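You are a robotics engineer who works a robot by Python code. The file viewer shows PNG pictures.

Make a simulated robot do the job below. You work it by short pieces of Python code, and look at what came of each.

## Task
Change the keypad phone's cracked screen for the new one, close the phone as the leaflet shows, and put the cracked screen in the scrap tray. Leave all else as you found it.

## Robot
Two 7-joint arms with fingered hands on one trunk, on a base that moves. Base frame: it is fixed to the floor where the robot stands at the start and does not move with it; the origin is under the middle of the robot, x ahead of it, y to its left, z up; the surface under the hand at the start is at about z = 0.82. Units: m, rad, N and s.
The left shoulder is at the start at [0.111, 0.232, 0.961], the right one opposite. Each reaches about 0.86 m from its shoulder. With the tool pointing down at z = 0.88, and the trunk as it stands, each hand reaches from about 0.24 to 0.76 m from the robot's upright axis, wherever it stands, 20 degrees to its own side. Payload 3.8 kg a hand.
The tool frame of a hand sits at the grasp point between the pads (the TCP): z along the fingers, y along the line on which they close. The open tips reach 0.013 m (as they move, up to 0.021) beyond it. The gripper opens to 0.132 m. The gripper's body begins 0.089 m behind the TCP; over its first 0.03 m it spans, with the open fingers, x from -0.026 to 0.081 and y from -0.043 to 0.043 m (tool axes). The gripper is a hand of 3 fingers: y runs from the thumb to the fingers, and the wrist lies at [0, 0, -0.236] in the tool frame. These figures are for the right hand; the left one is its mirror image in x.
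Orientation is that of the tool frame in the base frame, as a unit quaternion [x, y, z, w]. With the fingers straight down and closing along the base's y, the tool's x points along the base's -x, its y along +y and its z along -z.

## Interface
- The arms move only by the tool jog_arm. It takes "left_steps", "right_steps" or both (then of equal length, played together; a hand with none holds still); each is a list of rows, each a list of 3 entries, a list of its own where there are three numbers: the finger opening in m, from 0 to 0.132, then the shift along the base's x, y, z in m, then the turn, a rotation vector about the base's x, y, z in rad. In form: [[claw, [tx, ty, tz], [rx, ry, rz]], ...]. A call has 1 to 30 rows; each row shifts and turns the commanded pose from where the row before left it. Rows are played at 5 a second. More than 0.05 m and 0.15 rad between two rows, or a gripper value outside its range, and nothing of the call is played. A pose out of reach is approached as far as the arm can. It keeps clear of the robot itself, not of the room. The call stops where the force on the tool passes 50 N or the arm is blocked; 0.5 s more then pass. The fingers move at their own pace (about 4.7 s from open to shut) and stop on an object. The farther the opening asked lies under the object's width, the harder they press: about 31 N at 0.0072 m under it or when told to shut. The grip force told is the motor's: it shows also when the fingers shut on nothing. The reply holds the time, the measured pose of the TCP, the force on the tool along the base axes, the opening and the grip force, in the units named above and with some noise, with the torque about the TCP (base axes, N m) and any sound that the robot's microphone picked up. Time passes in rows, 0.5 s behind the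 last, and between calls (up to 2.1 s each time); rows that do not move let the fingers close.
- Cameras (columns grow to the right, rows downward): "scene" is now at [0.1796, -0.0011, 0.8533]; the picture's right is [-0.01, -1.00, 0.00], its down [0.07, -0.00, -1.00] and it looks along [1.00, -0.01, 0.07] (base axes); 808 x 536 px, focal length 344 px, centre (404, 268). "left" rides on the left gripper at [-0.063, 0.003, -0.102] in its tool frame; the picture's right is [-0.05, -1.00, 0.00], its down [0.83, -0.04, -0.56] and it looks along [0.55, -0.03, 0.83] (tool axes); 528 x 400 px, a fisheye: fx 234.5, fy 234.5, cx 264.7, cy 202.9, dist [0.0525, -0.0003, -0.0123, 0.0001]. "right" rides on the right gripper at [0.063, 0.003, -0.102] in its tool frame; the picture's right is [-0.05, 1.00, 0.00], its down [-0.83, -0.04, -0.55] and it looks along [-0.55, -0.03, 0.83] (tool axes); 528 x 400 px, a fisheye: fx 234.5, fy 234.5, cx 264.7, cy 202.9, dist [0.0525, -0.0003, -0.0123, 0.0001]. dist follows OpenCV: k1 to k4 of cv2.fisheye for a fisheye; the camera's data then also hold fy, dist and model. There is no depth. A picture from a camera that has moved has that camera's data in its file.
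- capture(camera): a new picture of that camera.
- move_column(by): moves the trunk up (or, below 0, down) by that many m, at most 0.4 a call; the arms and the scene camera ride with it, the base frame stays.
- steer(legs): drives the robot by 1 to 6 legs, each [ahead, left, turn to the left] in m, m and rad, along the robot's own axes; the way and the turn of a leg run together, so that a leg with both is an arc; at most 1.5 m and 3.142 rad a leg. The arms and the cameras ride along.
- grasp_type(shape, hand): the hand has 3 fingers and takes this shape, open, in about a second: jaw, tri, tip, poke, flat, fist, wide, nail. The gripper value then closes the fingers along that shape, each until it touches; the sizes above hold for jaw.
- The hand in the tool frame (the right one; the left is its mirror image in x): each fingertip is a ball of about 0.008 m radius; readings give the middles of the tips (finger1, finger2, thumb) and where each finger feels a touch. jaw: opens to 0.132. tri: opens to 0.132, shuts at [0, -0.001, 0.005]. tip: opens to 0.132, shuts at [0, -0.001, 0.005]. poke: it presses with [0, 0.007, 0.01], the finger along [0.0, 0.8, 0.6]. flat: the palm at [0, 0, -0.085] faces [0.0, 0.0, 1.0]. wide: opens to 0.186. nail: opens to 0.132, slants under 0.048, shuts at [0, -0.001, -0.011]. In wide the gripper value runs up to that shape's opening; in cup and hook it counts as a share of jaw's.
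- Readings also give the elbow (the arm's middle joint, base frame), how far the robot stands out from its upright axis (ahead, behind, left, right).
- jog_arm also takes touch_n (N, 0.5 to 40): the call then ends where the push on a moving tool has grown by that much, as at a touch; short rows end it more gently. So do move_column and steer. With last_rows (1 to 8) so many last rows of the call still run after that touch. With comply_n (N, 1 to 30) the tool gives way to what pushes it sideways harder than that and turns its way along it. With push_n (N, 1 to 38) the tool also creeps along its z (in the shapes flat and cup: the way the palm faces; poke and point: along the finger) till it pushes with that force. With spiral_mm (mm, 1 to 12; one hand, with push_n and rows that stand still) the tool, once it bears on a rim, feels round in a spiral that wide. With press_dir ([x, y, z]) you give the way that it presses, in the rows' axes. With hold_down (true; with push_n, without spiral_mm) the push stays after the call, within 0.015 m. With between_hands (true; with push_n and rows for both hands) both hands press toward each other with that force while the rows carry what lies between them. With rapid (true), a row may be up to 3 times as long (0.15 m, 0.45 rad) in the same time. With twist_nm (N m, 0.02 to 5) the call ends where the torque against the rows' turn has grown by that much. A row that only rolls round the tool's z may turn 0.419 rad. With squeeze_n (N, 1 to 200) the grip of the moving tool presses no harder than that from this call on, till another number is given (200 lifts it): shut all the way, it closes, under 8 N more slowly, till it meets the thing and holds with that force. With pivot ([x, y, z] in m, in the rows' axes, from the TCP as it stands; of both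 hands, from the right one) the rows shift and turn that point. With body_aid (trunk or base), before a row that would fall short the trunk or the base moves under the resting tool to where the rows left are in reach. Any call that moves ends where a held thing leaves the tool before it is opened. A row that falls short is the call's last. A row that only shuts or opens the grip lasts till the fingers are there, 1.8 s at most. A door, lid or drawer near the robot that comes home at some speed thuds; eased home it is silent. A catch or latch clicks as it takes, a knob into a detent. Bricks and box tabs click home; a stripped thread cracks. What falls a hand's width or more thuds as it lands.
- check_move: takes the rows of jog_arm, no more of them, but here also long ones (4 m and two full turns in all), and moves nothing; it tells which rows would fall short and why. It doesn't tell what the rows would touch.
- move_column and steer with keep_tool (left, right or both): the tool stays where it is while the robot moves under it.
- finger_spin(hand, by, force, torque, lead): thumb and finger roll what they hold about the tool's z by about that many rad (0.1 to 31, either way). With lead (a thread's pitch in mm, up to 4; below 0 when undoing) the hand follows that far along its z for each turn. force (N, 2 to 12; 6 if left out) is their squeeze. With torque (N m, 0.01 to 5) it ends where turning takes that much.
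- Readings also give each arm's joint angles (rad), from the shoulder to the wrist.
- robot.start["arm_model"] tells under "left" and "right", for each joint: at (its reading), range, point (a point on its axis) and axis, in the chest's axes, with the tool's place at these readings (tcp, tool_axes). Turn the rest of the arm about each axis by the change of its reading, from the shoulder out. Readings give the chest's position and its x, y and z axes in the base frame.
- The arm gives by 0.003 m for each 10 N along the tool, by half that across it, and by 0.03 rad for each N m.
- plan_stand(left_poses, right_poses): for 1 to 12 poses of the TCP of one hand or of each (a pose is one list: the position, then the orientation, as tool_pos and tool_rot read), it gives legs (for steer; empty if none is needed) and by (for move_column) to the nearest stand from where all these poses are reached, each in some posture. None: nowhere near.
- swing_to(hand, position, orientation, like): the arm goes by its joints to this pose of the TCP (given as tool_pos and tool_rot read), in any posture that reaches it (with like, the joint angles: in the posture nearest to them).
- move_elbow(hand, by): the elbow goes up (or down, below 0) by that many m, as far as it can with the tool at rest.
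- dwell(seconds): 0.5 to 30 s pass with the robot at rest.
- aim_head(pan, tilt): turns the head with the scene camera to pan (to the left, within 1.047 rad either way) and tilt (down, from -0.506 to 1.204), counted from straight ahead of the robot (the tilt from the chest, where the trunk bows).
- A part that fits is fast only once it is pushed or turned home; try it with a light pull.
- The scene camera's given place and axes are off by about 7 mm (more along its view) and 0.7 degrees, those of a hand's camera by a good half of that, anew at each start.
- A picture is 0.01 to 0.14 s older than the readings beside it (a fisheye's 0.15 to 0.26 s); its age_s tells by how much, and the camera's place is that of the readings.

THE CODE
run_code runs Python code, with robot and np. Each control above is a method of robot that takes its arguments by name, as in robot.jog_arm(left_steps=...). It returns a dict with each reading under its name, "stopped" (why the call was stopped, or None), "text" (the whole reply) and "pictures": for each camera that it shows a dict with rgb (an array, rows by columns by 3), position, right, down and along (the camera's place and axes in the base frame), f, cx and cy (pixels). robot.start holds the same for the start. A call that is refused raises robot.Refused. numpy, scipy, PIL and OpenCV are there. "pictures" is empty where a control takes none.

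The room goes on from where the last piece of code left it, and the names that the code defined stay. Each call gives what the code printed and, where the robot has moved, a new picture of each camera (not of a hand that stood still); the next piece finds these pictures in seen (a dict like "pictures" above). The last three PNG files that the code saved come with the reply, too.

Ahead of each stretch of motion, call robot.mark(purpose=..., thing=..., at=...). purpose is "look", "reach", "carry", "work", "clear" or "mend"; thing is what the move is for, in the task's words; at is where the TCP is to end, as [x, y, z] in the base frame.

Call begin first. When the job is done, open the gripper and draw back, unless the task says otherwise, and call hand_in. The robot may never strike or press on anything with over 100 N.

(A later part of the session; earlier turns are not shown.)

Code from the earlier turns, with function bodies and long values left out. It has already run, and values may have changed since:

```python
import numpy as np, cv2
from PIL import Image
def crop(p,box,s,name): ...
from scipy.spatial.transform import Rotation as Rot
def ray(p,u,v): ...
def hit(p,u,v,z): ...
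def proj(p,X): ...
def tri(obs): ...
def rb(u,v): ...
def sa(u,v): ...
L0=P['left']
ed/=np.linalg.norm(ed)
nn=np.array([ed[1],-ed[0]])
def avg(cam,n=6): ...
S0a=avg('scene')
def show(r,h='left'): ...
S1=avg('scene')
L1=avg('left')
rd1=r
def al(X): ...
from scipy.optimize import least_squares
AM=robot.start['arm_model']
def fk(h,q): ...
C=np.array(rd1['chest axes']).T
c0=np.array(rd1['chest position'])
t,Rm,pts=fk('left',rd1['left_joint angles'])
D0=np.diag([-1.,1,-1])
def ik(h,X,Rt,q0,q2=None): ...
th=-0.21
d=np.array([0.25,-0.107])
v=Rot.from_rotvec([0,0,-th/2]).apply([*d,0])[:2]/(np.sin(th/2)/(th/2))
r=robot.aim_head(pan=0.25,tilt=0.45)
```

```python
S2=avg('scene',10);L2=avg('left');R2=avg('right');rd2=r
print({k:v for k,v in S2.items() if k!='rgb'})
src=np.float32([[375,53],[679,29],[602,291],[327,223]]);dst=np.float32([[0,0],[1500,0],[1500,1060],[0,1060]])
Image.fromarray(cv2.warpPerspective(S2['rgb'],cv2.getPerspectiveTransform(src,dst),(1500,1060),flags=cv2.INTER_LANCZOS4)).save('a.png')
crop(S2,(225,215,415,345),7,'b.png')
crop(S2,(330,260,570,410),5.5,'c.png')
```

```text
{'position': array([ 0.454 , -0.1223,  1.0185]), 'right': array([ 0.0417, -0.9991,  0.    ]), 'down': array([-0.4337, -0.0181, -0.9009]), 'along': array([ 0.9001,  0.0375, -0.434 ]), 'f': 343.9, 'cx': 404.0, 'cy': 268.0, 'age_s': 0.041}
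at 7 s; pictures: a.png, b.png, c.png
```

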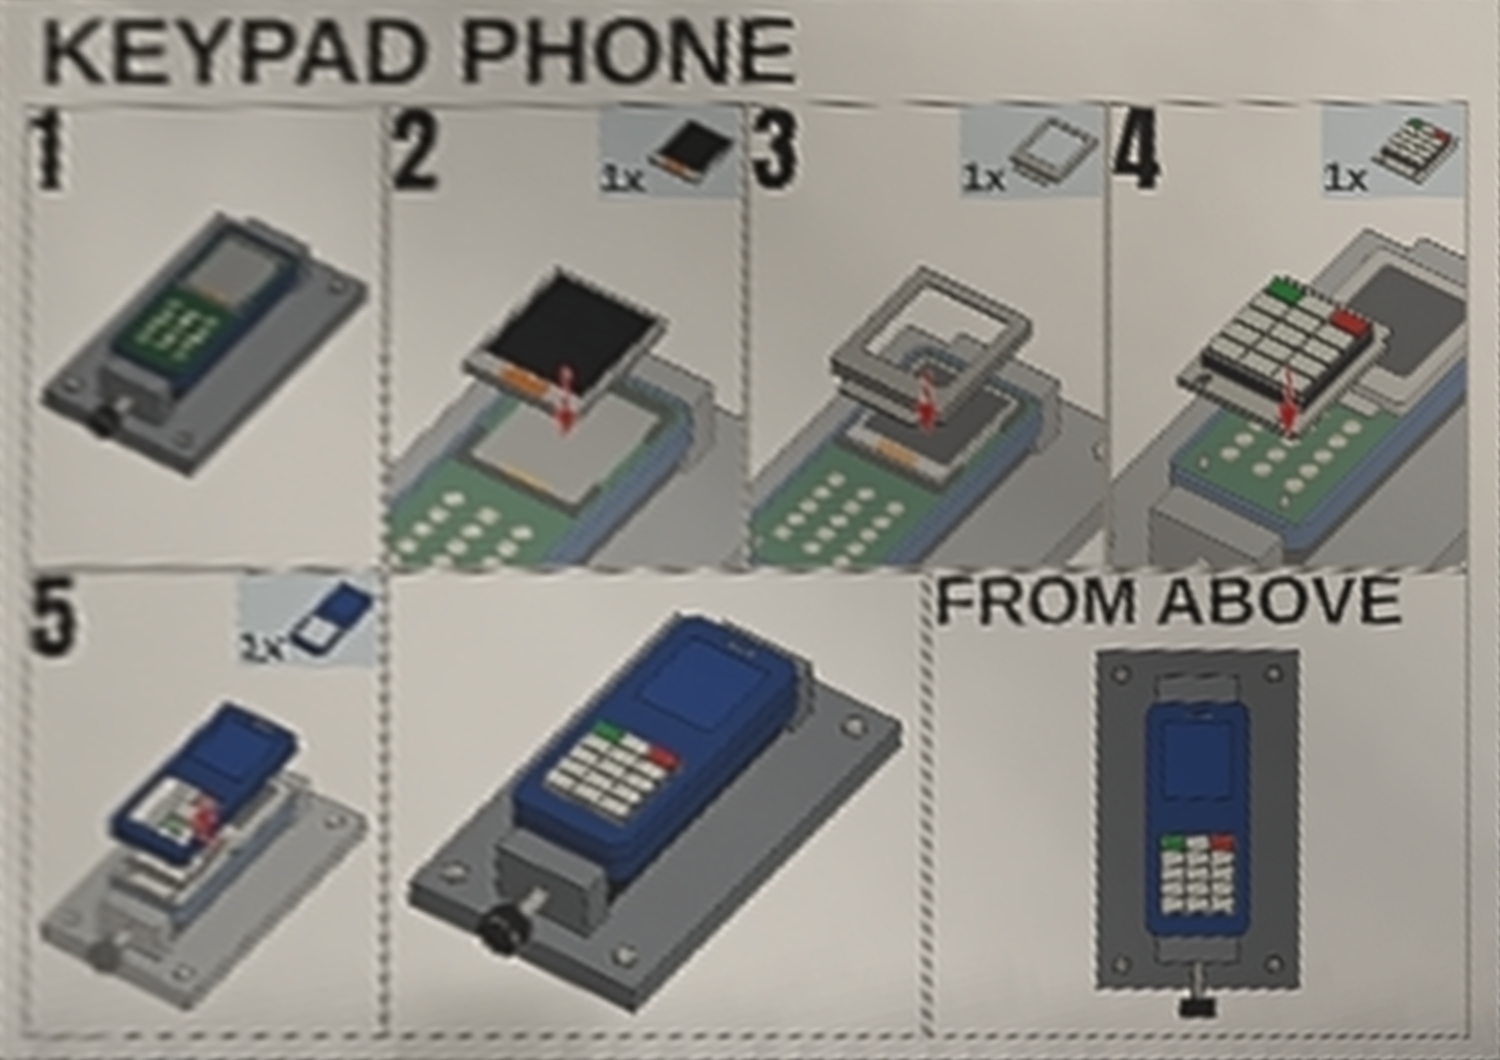

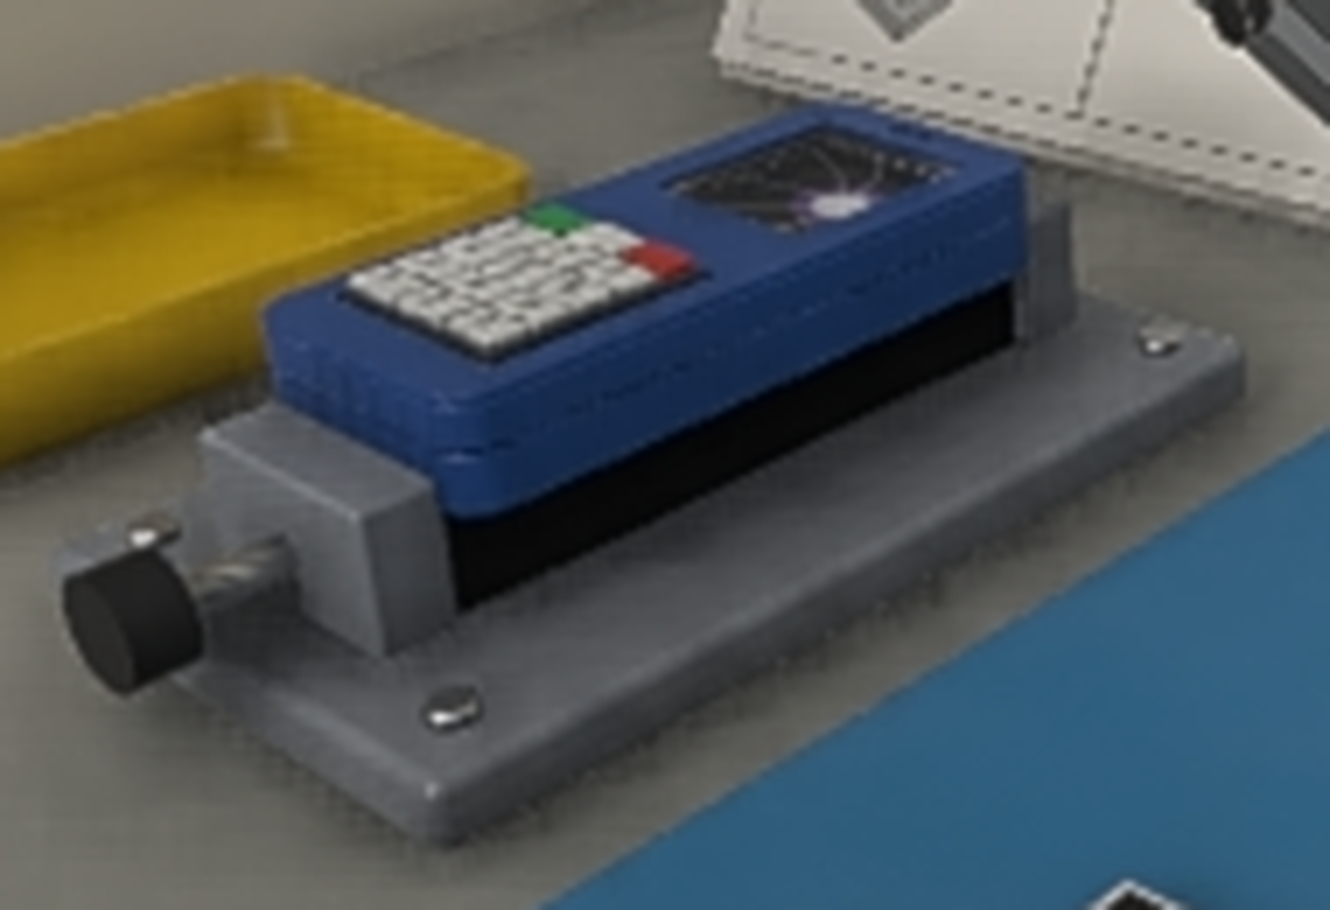

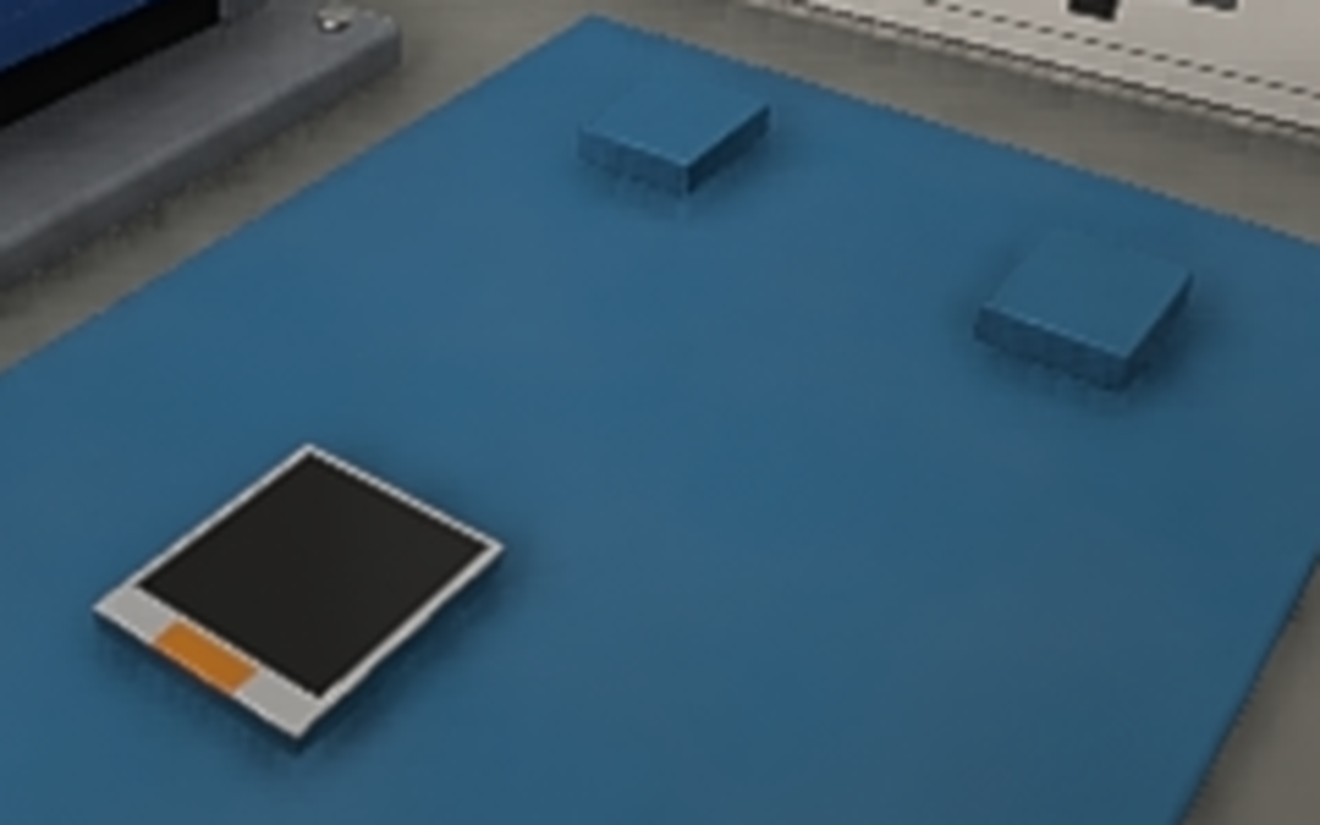

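```python
def cb(box,s): return lambda u,v:(box[0]+u/s-.5,box[1]+v/s-.5)
b2=cb((225,215),7);b1=cb((290,350),4);c2=cb((330,260),5.5);b0=cb((295,260),8)
for n,o in [('screwNR',[(S2,*b2(452,708)),(S1,*b1(447,274)),(S0a,*b0(853,333))]),('screwFR',[(S2,*b2(1160,342)),(S1,*b1(631,160))]),('screwNL',[(S2,*b2(153,528)),(S1,*b1(296,229)),(S0a,*b0(562,326))]),
 ('red',[(S2,*b2(660,257)),(S1,*b1(483,118))]),('green',[(S2,*b2(555,215)),(S1,*b1(433,107))]),
 ('scr1',[(S2,*c2(93,608)),(S1,*b1(650,376))]),('scr2',[(S2,*c2(298,738)),(S1,*b1(759,413))]),('scr3',[(S2,*c2(504,546)),(S1,*b1(813,349))]),('scr4',[(S2,*c2(310,443)),(S1,*b1(712,320))]),
 ('pad1',[(S2,*c2(1125,360)),(S1,*b1(1054,277))]),('pad2',[(S2,*c2(686,167)),(S1,*b1(824,214))]),('matFL',[(S2,*c2(590,14)),(S1,*b1(747,161))])]:
    X,e=tri(o);print(n,X,al(X),e)
for n,pts,z in [('pad1',[(978,308),(1125,360),(1192,272)],.832),('pad2',[(580,130),(686,167),(769,103)],.832),('scr',[(93,608),(298,738),(504,546),(310,443)],.833)]:
    print(n,[al(hit(S2,*c2(*p),z)) for p in pts])
crop(L2,(175,50,425,225),5.5,'a.png')
```

```text
screwNR [ 0.7199 -0.0029  0.8388] [0.5827 0.4228 0.8388] [array([-0.7, -0.2]), array([ 0.2, -0. ]), array([0.2, 0.2])]
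screwFR [ 0.8396 -0.0887  0.8388] [0.7299 0.4243 0.8388] [array([-0.3, -0.2]), array([0.2, 0.1])]
screwNL [0.7648 0.0585 0.8389] [0.5826 0.4989 0.8389] [array([-0.6,  0.5]), array([ 0.1, -0.6]), array([0.2, 0.3])]
red [ 0.7847 -0.0183  0.8766] [0.6441 0.4487 0.8766] [array([-0.1,  0.2]), array([ 0.1, -0.1])]
green [0.8016 0.003  0.8762] [0.6451 0.4758 0.8762] [array([-0.1,  0.3]), array([ 0.1, -0.2])]
scr1 [ 0.6562 -0.0694  0.8328] [0.5706 0.3315 0.8328] [array([-0.1,  0.2]), array([ 0. , -0.1])]
scr2 [ 0.6342 -0.1003  0.8322] [0.571  0.2936 0.8322] [array([-0. ,  0.2]), array([ 0. , -0.1])]
scr3 [ 0.6689 -0.1268  0.8351] [0.6147 0.2927 0.8351] [array([-0.2,  0.1]), array([ 0.1, -0.1])]
scr4 [ 0.692  -0.0968  0.8345] [0.6156 0.3305 0.8345] [array([0. , 0.3]), array([-0. , -0.2])]
pad1 [ 0.7093 -0.2265  0.8416] [0.7062 0.2361 0.8416] [array([0.3, 0.4]), array([-0.2, -0.3])]
pad2 [ 0.7801 -0.1622  0.8366] [0.7253 0.3298 0.8366] [array([-0.7, -0.4]), array([0.5, 0.3])]
matFL [ 0.8643 -0.1478  0.8299] [0.7848 0.3911 0.8299] [array([-0.2,  0.2]), array([ 0.1, -0.1])]
pad1 [array([0.7207, 0.2662, 0.832 ]), array([0.7212, 0.2402, 0.832 ]), array([0.7562, 0.2405, 0.832 ])]
pad2 [array([0.7321, 0.3583, 0.832 ]), array([0.7323, 0.3328, 0.832 ]), array([0.7675, 0.3335, 0.832 ])]
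scr [array([0.5706, 0.3314, 0.833 ]), array([0.5707, 0.2932, 0.833 ]), array([0.6169, 0.2941, 0.833 ]), array([0.6174, 0.3322, 0.833 ])]
at 7 s; pictures: a.png
```

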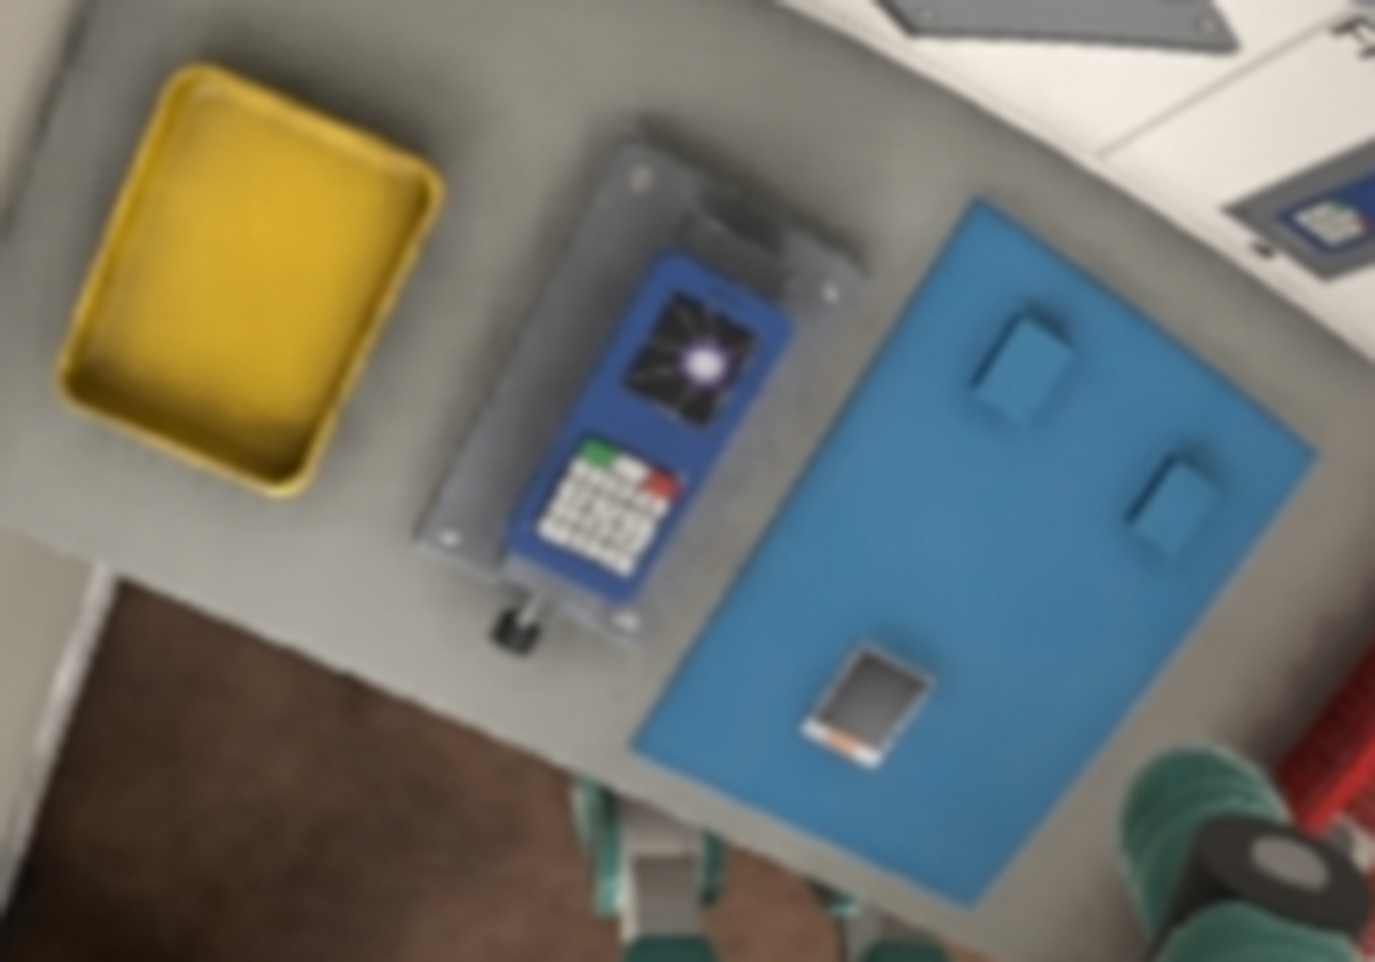

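```python
ps=[robot.capture(camera='left')['pictures']['left'] for _ in range(6)]
for p in ps: print(p['position'],p['right'],p['along'],p['age_s'])
print(np.std([p['rgb'].astype(float) for p in ps],0).mean())
YAW=np.radians(-35.6)
RB=Rot.from_rotvec([0,0,YAW]).as_matrix()   # bench -> base
def W(a,l,z): return RB@np.array([a,l,z])
def al(X): return np.asarray(X)@RB
def TR(dyaw=0.): return Rot.from_rotvec([0,0,YAW+dyaw]).as_matrix()@D0
def pose(r,h='left'): return np.array(r[h+'_tool_pos']),Rot.from_quat(r[h+'_tool_rot']).as_matrix()
def rows_path(p0,R0_,way,g0,step=0.03,rstep=0.1):
    # way: list of (pos,R,gap)
    rows=[]
    for p1,R1_,g1 in way:
        rv=Rot.from_matrix(R1_@R0_.T).as_rotvec();d=p1-p0
        n=max(1,int(np.ceil(max(np.linalg.norm(d)/step,np.linalg.norm(rv)/rstep))))
        rows+=[[float(g1),(d/n).tolist(),(rv/n).tolist()] for i in range(n)]
        p0,R0_=p1,R1_
    return rows
p0,Rc=pose(r);print(al(p0),al(np.array(r['left_elbow'])),al([0.8022,-0.0151,0.87]))
rows=rows_path(p0,Rc,[(W(.661,.455,1.0),TR(),0.075),(W(.661,.455,.87),TR(),0.075)],0.132)
print(robot.check_move(left_steps=rows)['text'])
rows=rows_path(p0,Rc,[(W(.661,.455,.87),TR(),0.075),(W(.63,.59,.85),TR(),0.075),(W(.75,.34,.83),TR(),0.075),(W(.745,.245,.83),TR(),0.075),(W(.62,.23,.825),TR(),0.075)],0.132,step=.1,rstep=.3)
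print(robot.check_move(left_steps=rows))
```

```text
[0.9302 0.0189 1.2919] [-0.1547 -0.988   0.0025] [-0.5466  0.0834 -0.8332] 0.178
[0.9302 0.0189 1.2919] [-0.1547 -0.988   0.0025] [-0.5466  0.0834 -0.8332] 0.178
[0.9302 0.0189 1.2919] [-0.1547 -0.988   0.0025] [-0.5466  0.0834 -0.8332] 0.178
[0.9302 0.0189 1.2919] [-0.1547 -0.988   0.0025] [-0.5466  0.0834 -0.8332] 0.178
[0.9302 0.0189 1.2919] [-0.1547 -0.988   0.0025] [-0.5466  0.0834 -0.8332] 0.178
[0.9302 0.0189 1.2919] [-0.1547 -0.988   0.0025] [-0.5466  0.0834 -0.8332] 0.178
1.8824497103303612
[0.6895 0.5259 1.1903] [0.4174 0.5218 1.2954] [0.6611 0.4547 0.87  ]
every row is in reach
left fingertips at the last pose, as now bent (base frame): [[0.855, 0.039, 0.865], [0.836, 0.053, 0.865], [0.759, -0.075, 0.866]]
{'stopped': None, 'text': 'every row is in reach\nleft fingertips at the last pose, as now bent (base frame): [[0.691, -0.12, 0.82], [0.671, -0.106, 0.82], [0.594, -0.234, 0.82]]', 'every row is in reach': '', 'left fingertips at the last pose, as now bent (base frame)': [[0.691, -0.12, 0.82], [0.671, -0.106, 0.82], [0.594, -0.234, 0.82]], 'pictures': {}}
at 7 s; pictures: scene
```

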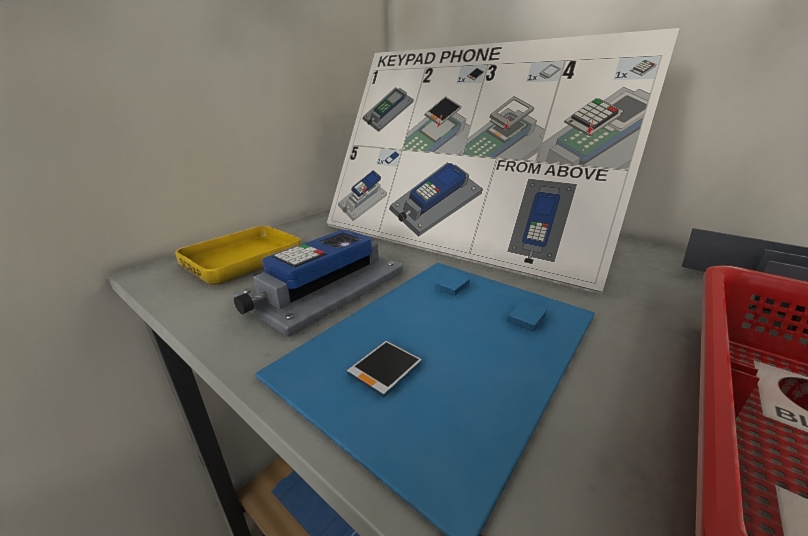

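```python
LOG=[]
def snap(name,n=8):
    e=dict(name=name,r={k:v for k,v in r.items() if k!='pictures'},L=avg('left',n),S=avg('scene',n));LOG.append(e);return e
def st(r):
    p,Rm=pose(r);rv=al(Rot.from_matrix(Rm@TR().T).as_rotvec())
    print('t',r['time_s'],'stop:',r['stopped'],'| pos',al(p),'rot deg',np.degrees(rv).round(2),'F',al(r['left_wrist_force']).round(1),'T',al(r['left_torque']).round(2),'gap',r['left_finger_gap'],'gf',r['left_gripper_force'],'elbow',al(r['left_elbow']).round(3))
    for line in r['text'].split('\n'):
        if not line.startswith(('time_s','left_tool','right_','left_wrist_force:','left_torque:','left_finger_gap','left_gripper_force','left_elbow','trunk','robot x','stands','chest','head','left_shape','left_joint')): print('   ',line)
def go(way,step=0.03,rstep=0.1,hold=0,**kw):
    global r
    p0,Rc=pose(r)
    rows=rows_path(p0,Rc,way,None,step,rstep)
    rows+=[[rows[-1][0],[0,0,0],[0,0,0]]]*hold
    r=robot.jog_arm(left_steps=rows,**kw);st(r);return r
robot.mark(purpose='reach',thing='front cover of the keypad phone',at=W(.661,.455,.87).tolist())
go([(W(.661,.455,1.0),TR(),0.072)],step=0.025)
print(r['left_joint angles'],r['chest position'])
e=snap('cover_z1.0');crop(e['L'],(130,20,450,260),4,'a.png')
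```

```text
t 9.7 stop: None | pos [0.6608 0.4565 0.9991] rot deg [0.11 0.04 0.22] F [-0.2 -1.  -0.2] T [-0.01  0.01  0.  ] gap 0.0707 gf 0.0 elbow [0.385 0.574 1.231]
    left_fingertips: [[-0.0118, 0.0431, 0.0053], [0.012, 0.0427, 0.0045], [0.0001, -0.0451, 0.0037]]
    left joints allow a turn about the tool's z of: [1.92, -4.189]
[1.873, 1.119, -1.367, 1.62, -1.363, 1.571, -1.072] [0.2634, -0.1069, 1.1505]
at 10 s; pictures: scene, left, a.png
```

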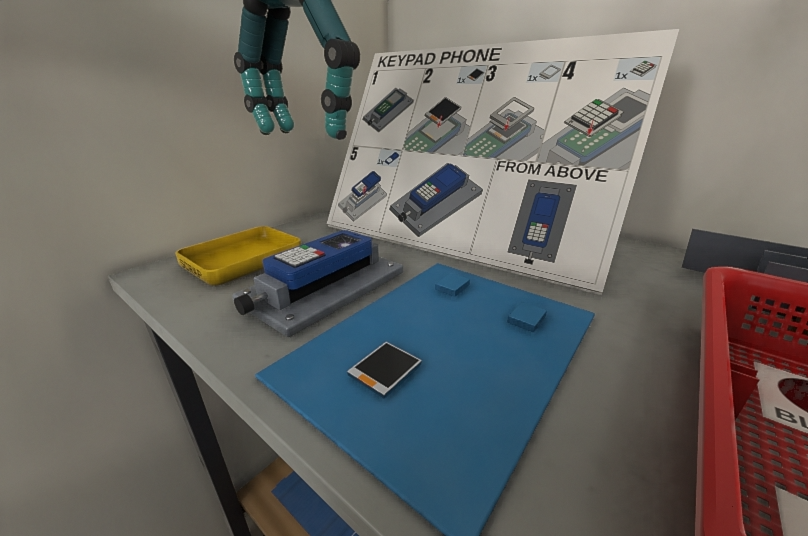

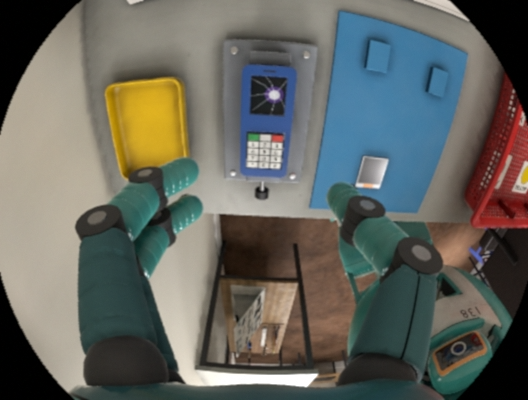

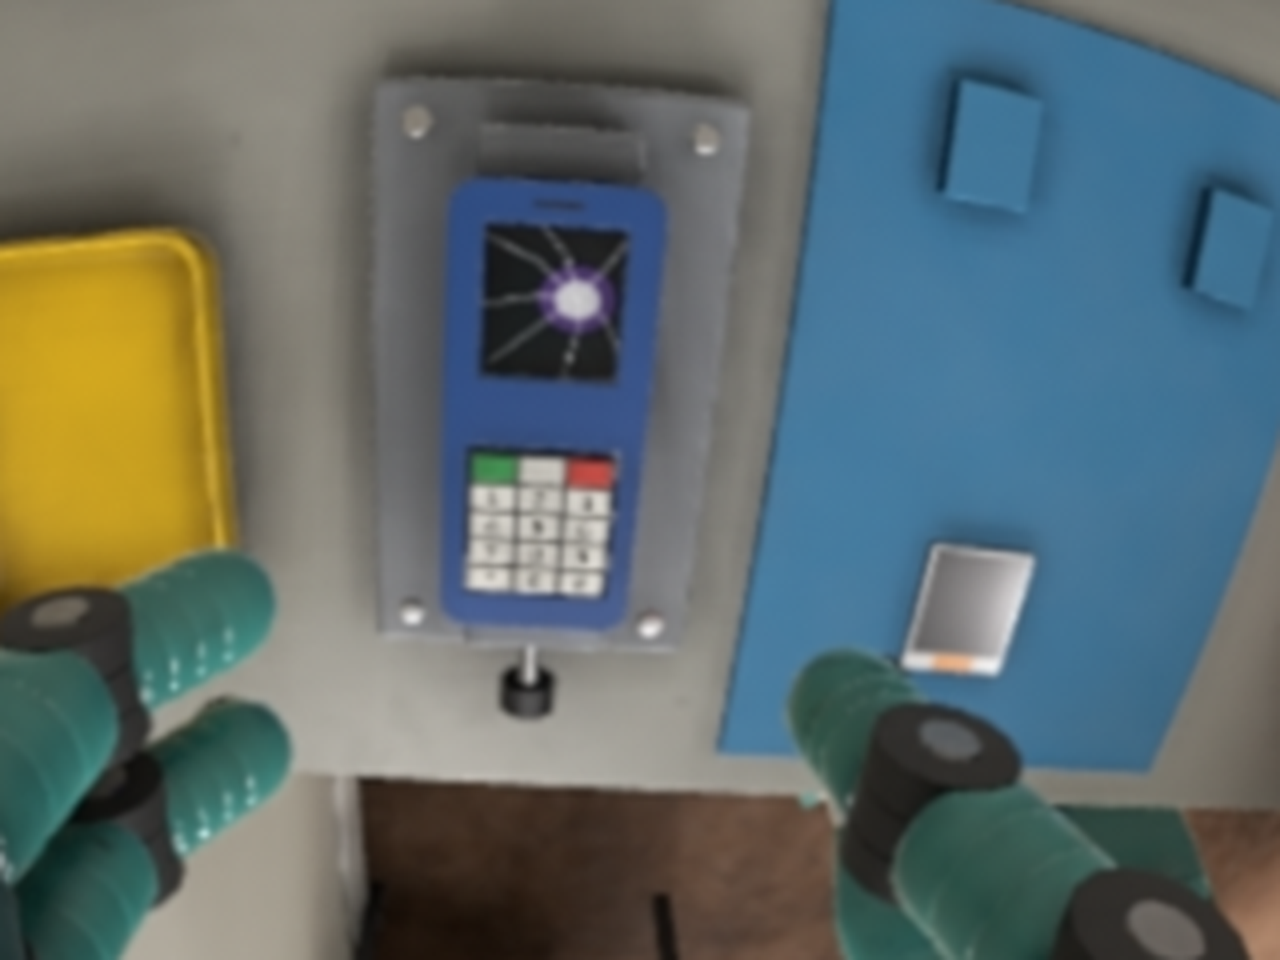

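```python
def ortho(p,a0,a1,l0,l1,z,res=0.0002,grid=0.01,name=None,gain=1.):
    A=np.arange(a1,a0,-res);Lx=np.arange(l1,l0,-res)
    LL,AA=np.meshgrid(Lx,A)
    X=np.stack([AA,LL,np.full_like(AA,z)],-1)@RB.T
    uv=proj(p,X).astype(np.float32)
    im=cv2.remap(p['rgb'],uv[...,0],uv[...,1],cv2.INTER_CUBIC)
    if gain!=1: im=np.clip(im*gain,0,255).astype(np.uint8)
    if name:
        o=im.copy()
        if grid:
            for a in np.arange(np.ceil(a0/grid)*grid,a1,grid):
                y=int(round((a1-a)/res));o[y,::4]=(255,255,0);cv2.putText(o,'%.0f'%(a*1000),(2,y-2),0,0.45,(255,255,0),1)
            for l in np.arange(np.ceil(l0/grid)*grid,l1,grid):
                x=int(round((l1-l)/res));
                if x<o.shape[1]: o[::4,x]=(255,255,0);cv2.putText(o,'%.0f'%(l*1000),(x+2,12),0,0.45,(255,255,0),1)
        Image.fromarray(o).save(name)
    return im
go([(W(.661,.456,.915),TR(),0.072)],step=0.02)
e=snap('cover_z.915')
ortho(LOG[0]['L'],.5705,.755,.395,.515,.87,name='a.png')
ortho(e['L'],.5705,.755,.395,.515,.87,name='b.png')
crop(e['L'],(130,0,450,260),4,'c.png')
```

```text
t 11.0 stop: None | pos [0.6612 0.4549 0.9143] rot deg [ 0.33  0.11 -0.29] F [ 0.   0.3 -0.2] T [-0.02  0.01 -0.01] gap 0.0716 gf 0.0 elbow [0.392 0.575 1.194]
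    left_fingertips: [[-0.0121, 0.0441, 0.0052], [0.0127, 0.044, 0.0052], [0.0001, -0.0451, 0.0037]]
    left joints allow a turn about the tool's z of: [1.92, -4.014]
at 11 s; pictures: scene, left, a.png, b.png, c.png
```

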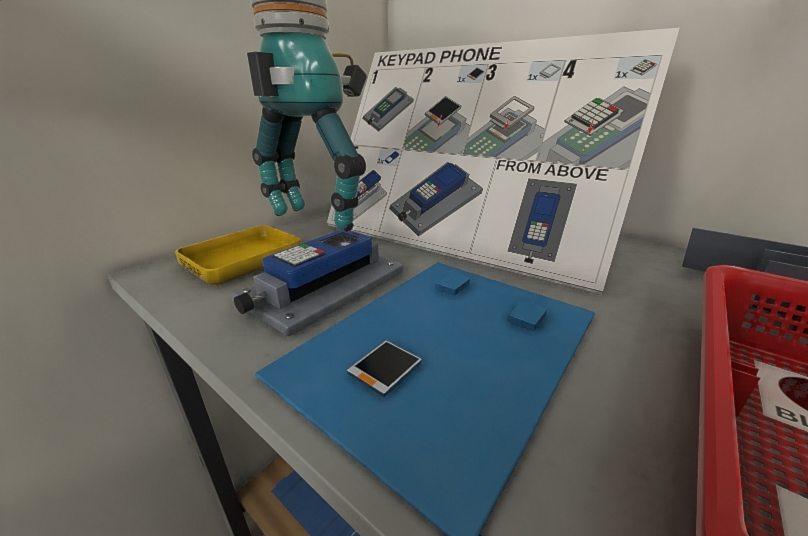

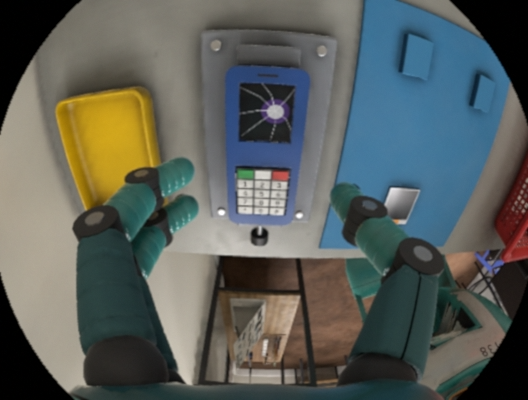

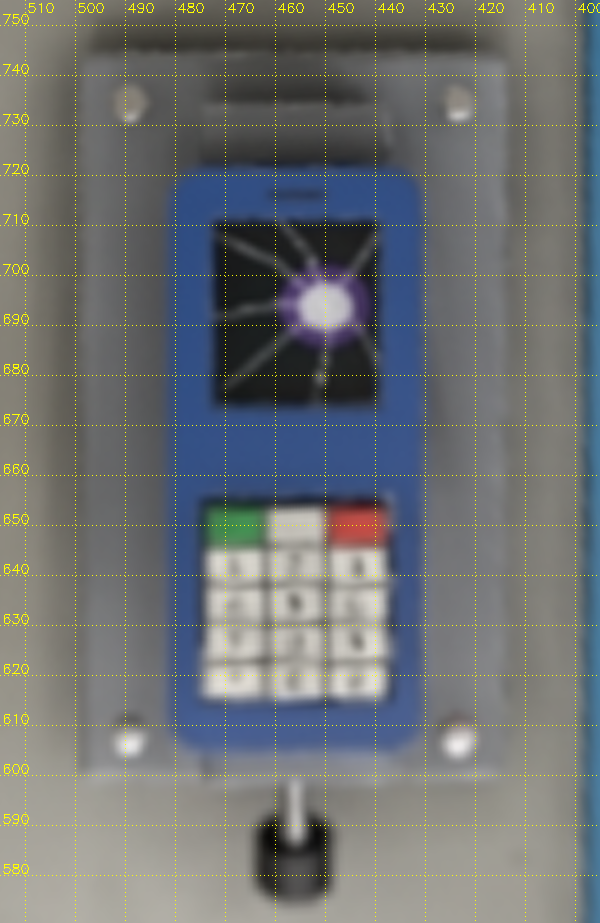

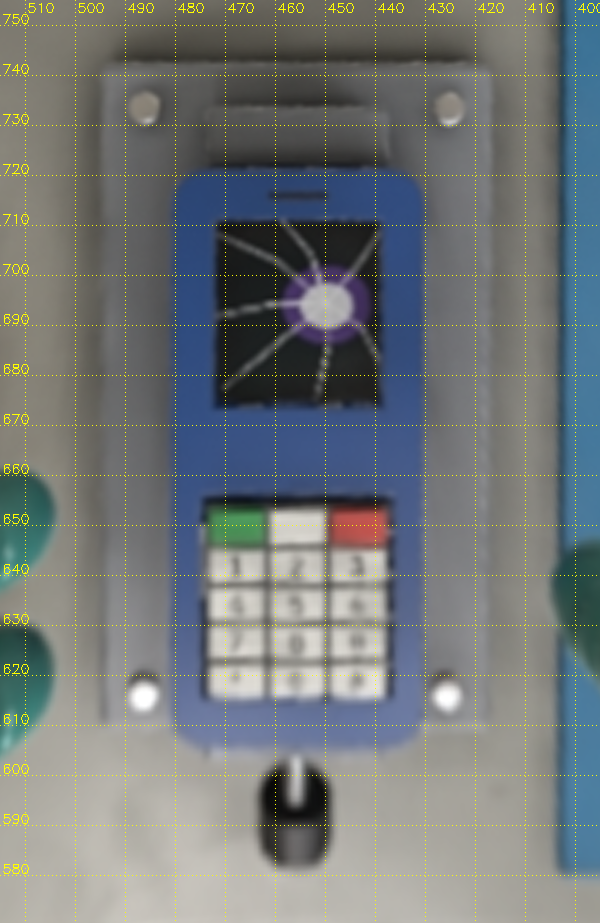

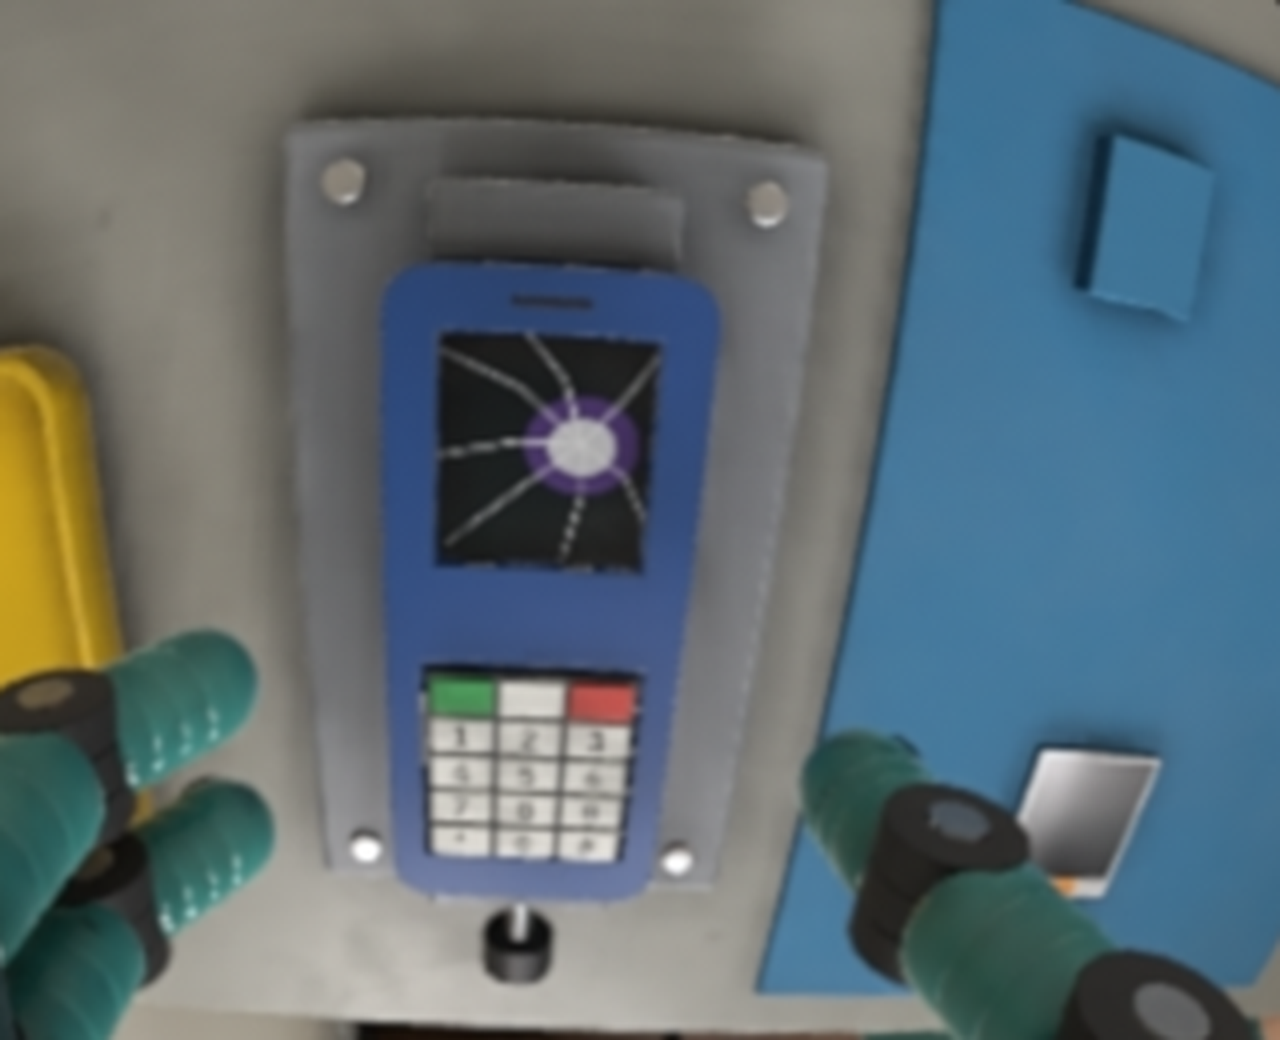

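```python
def ball_outline(p,Xc,rad,n=60):
    d=Xc-p['position'];D=np.linalg.norm(d);d/=D
    u=np.cross(d,[0.3,0.5,0.8]);u/=np.linalg.norm(u);v=np.cross(d,u)
    t=np.linspace(0,2*np.pi,n);k=np.tan(np.arcsin(rad/D))
    return proj(p,p['position']+d+k*(np.cos(t)[:,None]*u+np.sin(t)[:,None]*v))
def overlay(p,box,s,curves,name,gain=1.):
    im=Image.fromarray(p['rgb']).crop(box);im=np.array(im.resize((int(im.width*s),int(im.height*s)),Image.BICUBIC))
    im=np.clip(im*gain,0,255).astype(np.uint8)
    for c in curves:
        for u,v in np.atleast_2d(c):
            cv2.circle(im,(int(round((u+.5-box[0])*s-.5)),int(round((v+.5-box[1])*s-.5))),1,(255,0,0),-1)
    if name: Image.fromarray(im).save(name)
    return im
def tips(rr):
    p,Rm=pose(rr);return p+np.array(rr['left_fingertips'])@Rm.T
a=overlay(L2,(100,140,430,250),4,[ball_outline(L2,x,.008) for x in tips(rd2)],None)
b=overlay(e['L'],(100,140,430,250),4,[ball_outline(e['L'],x,.008) for x in tips(e['r'])],None)
Image.fromarray(np.vstack([a,b])).save('a.png')
overlay(e['S'],(240,140,400,300),7,[ball_outline(e['S'],x,.008) for x in tips(e['r'])],'b.png',1.4)
for rr,p in [(robot.start,L0),(rd1,L1),(rd2,L2)]+[(x['r'],x['L']) for x in LOG]:
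    t,Rm=pose(rr);print((p['position']-t)@Rm,p['right']@Rm,p['along']@Rm)
```

```text
[-0.062   0.0042 -0.1009] [-0.0515 -0.9986 -0.0011] [ 0.5523 -0.0294  0.8331]
[-0.0635  0.0034 -0.1017] [-0.0509 -0.9987 -0.0012] [ 0.5528 -0.0291  0.8328]
[-0.0638  0.0055 -0.1015] [-0.051  -0.9987  0.0014] [ 0.5541 -0.0272  0.832 ]
[-0.0636  0.0028 -0.1015] [-0.0534 -0.9985  0.003 ] [ 0.5566 -0.0273  0.8304]
[-0.0624  0.0031 -0.1016] [-0.0523 -0.9987 -0.003 ] [ 0.5555 -0.0315  0.8309]
at 11 s; pictures: a.png, b.png
```

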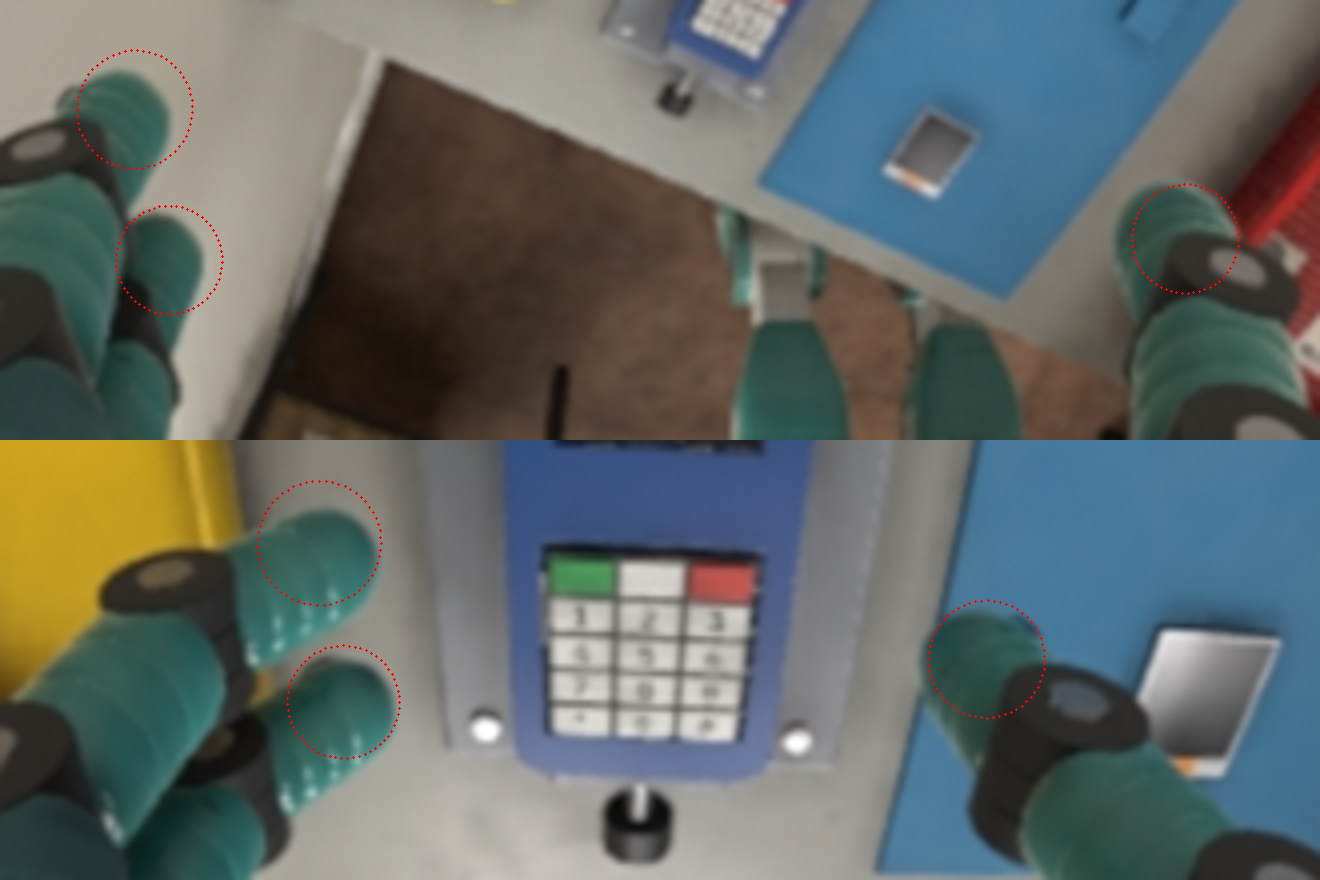

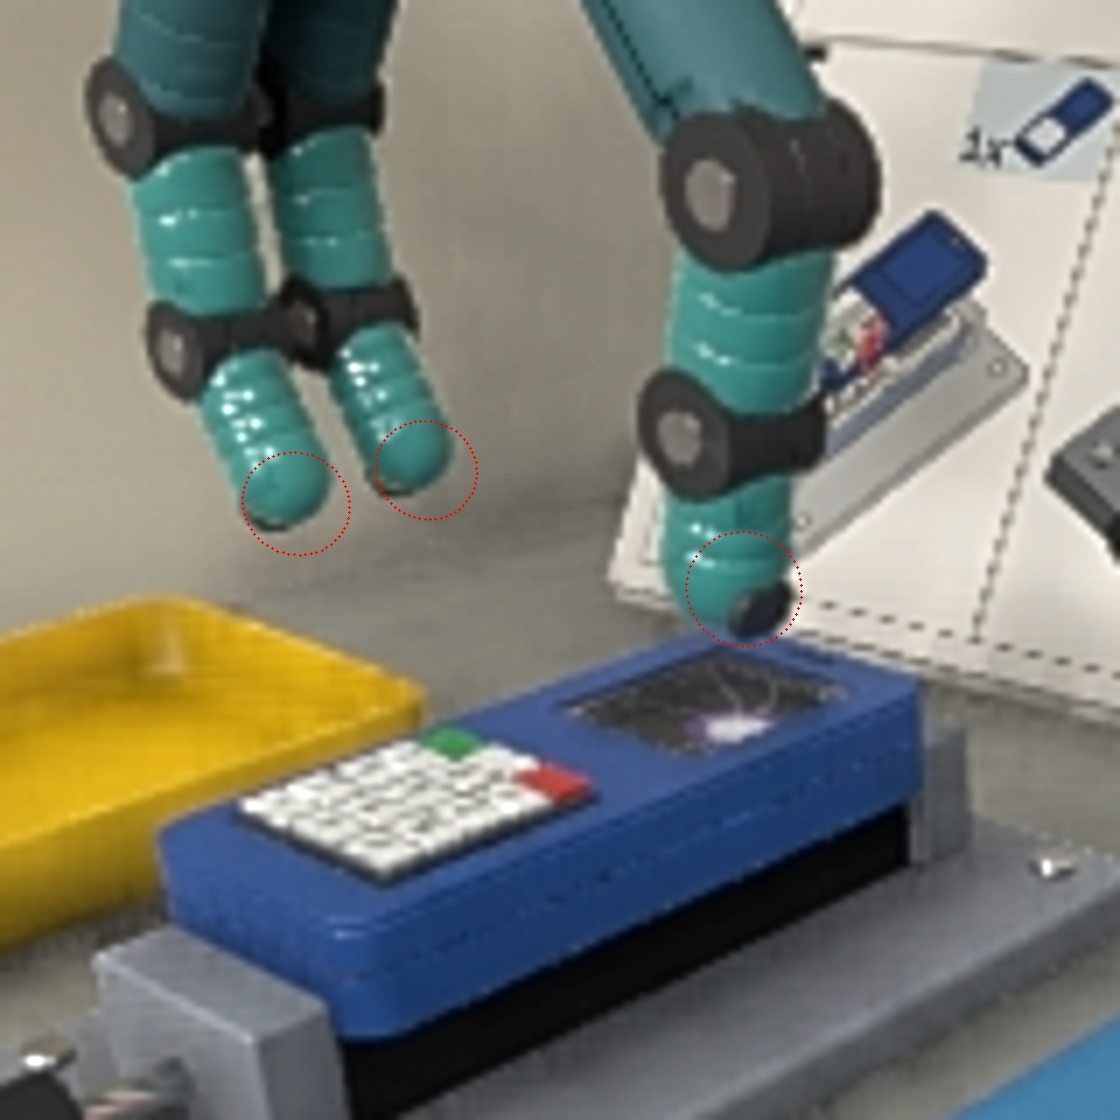

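```python
for p in [S2,LOG[0]['S'],LOG[1]['S'],R2,avg('right',1)]: print(p['position'],p['right'],p['along'])
for p in [L2,LOG[0]['L'],LOG[1]['L']]: print(al(p['position']),al(p['right']),al(p['along']))
def zoom(p,c,h,s,gain=1.):
    box=(c[0]-h,c[1]-h,c[0]+h,c[1]+h);return overlay(p,box,s,[],None,gain)
# green-ness edge extraction round each tip
from scipy.ndimage import map_coordinates, gaussian_filter
def greenness(p):
    f=p['rgb'].astype(float);return (f[...,1]-f[...,0])
Image.fromarray(np.vstack([np.hstack([zoom(L2,(130,169),22,10),zoom(L2,(138,204),22,10),zoom(L2,(393,200),22,10)]),
 np.hstack([zoom(LOG[0]['L'],(184,172),22,10),zoom(LOG[0]['L'],(190,207),22,10),zoom(LOG[0]['L'],(342,197),22,10)]),
 np.hstack([zoom(e['L'],(180,172),22,10),zoom(e['L'],(186,207),22,10),zoom(e['L'],(345,197),22,10)])])).save('a.png')
```

```text
[ 0.454  -0.1223  1.0185] [ 0.0417 -0.9991  0.    ] [ 0.9001  0.0375 -0.434 ]
[ 0.4541 -0.1222  1.0195] [ 0.0418 -0.9991  0.    ] [ 0.9     0.0376 -0.4342]
[ 0.454  -0.1223  1.0183] [ 0.0417 -0.9991  0.    ] [ 0.9     0.0376 -0.4342]
[ 0.6218 -0.4101  1.3703] [ 0.256   0.9667 -0.0014] [ 0.5348 -0.1429 -0.8328]
[ 0.6219 -0.4101  1.3704] [ 0.2561  0.9667 -0.0015] [ 0.5348 -0.143  -0.8328]
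[0.7453 0.5569 1.2919] [ 0.4494 -0.8934  0.0025] [-0.493  -0.2504 -0.8332]
[0.7244 0.4593 1.1006] [ 0.0571 -0.9983 -0.0049] [-0.557  -0.0278 -0.8301]
[0.7238 0.4571 1.0158] [ 0.0472 -0.9989 -0.0028] [-0.5572 -0.0239 -0.83  ]
at 11 s; pictures: a.png
```

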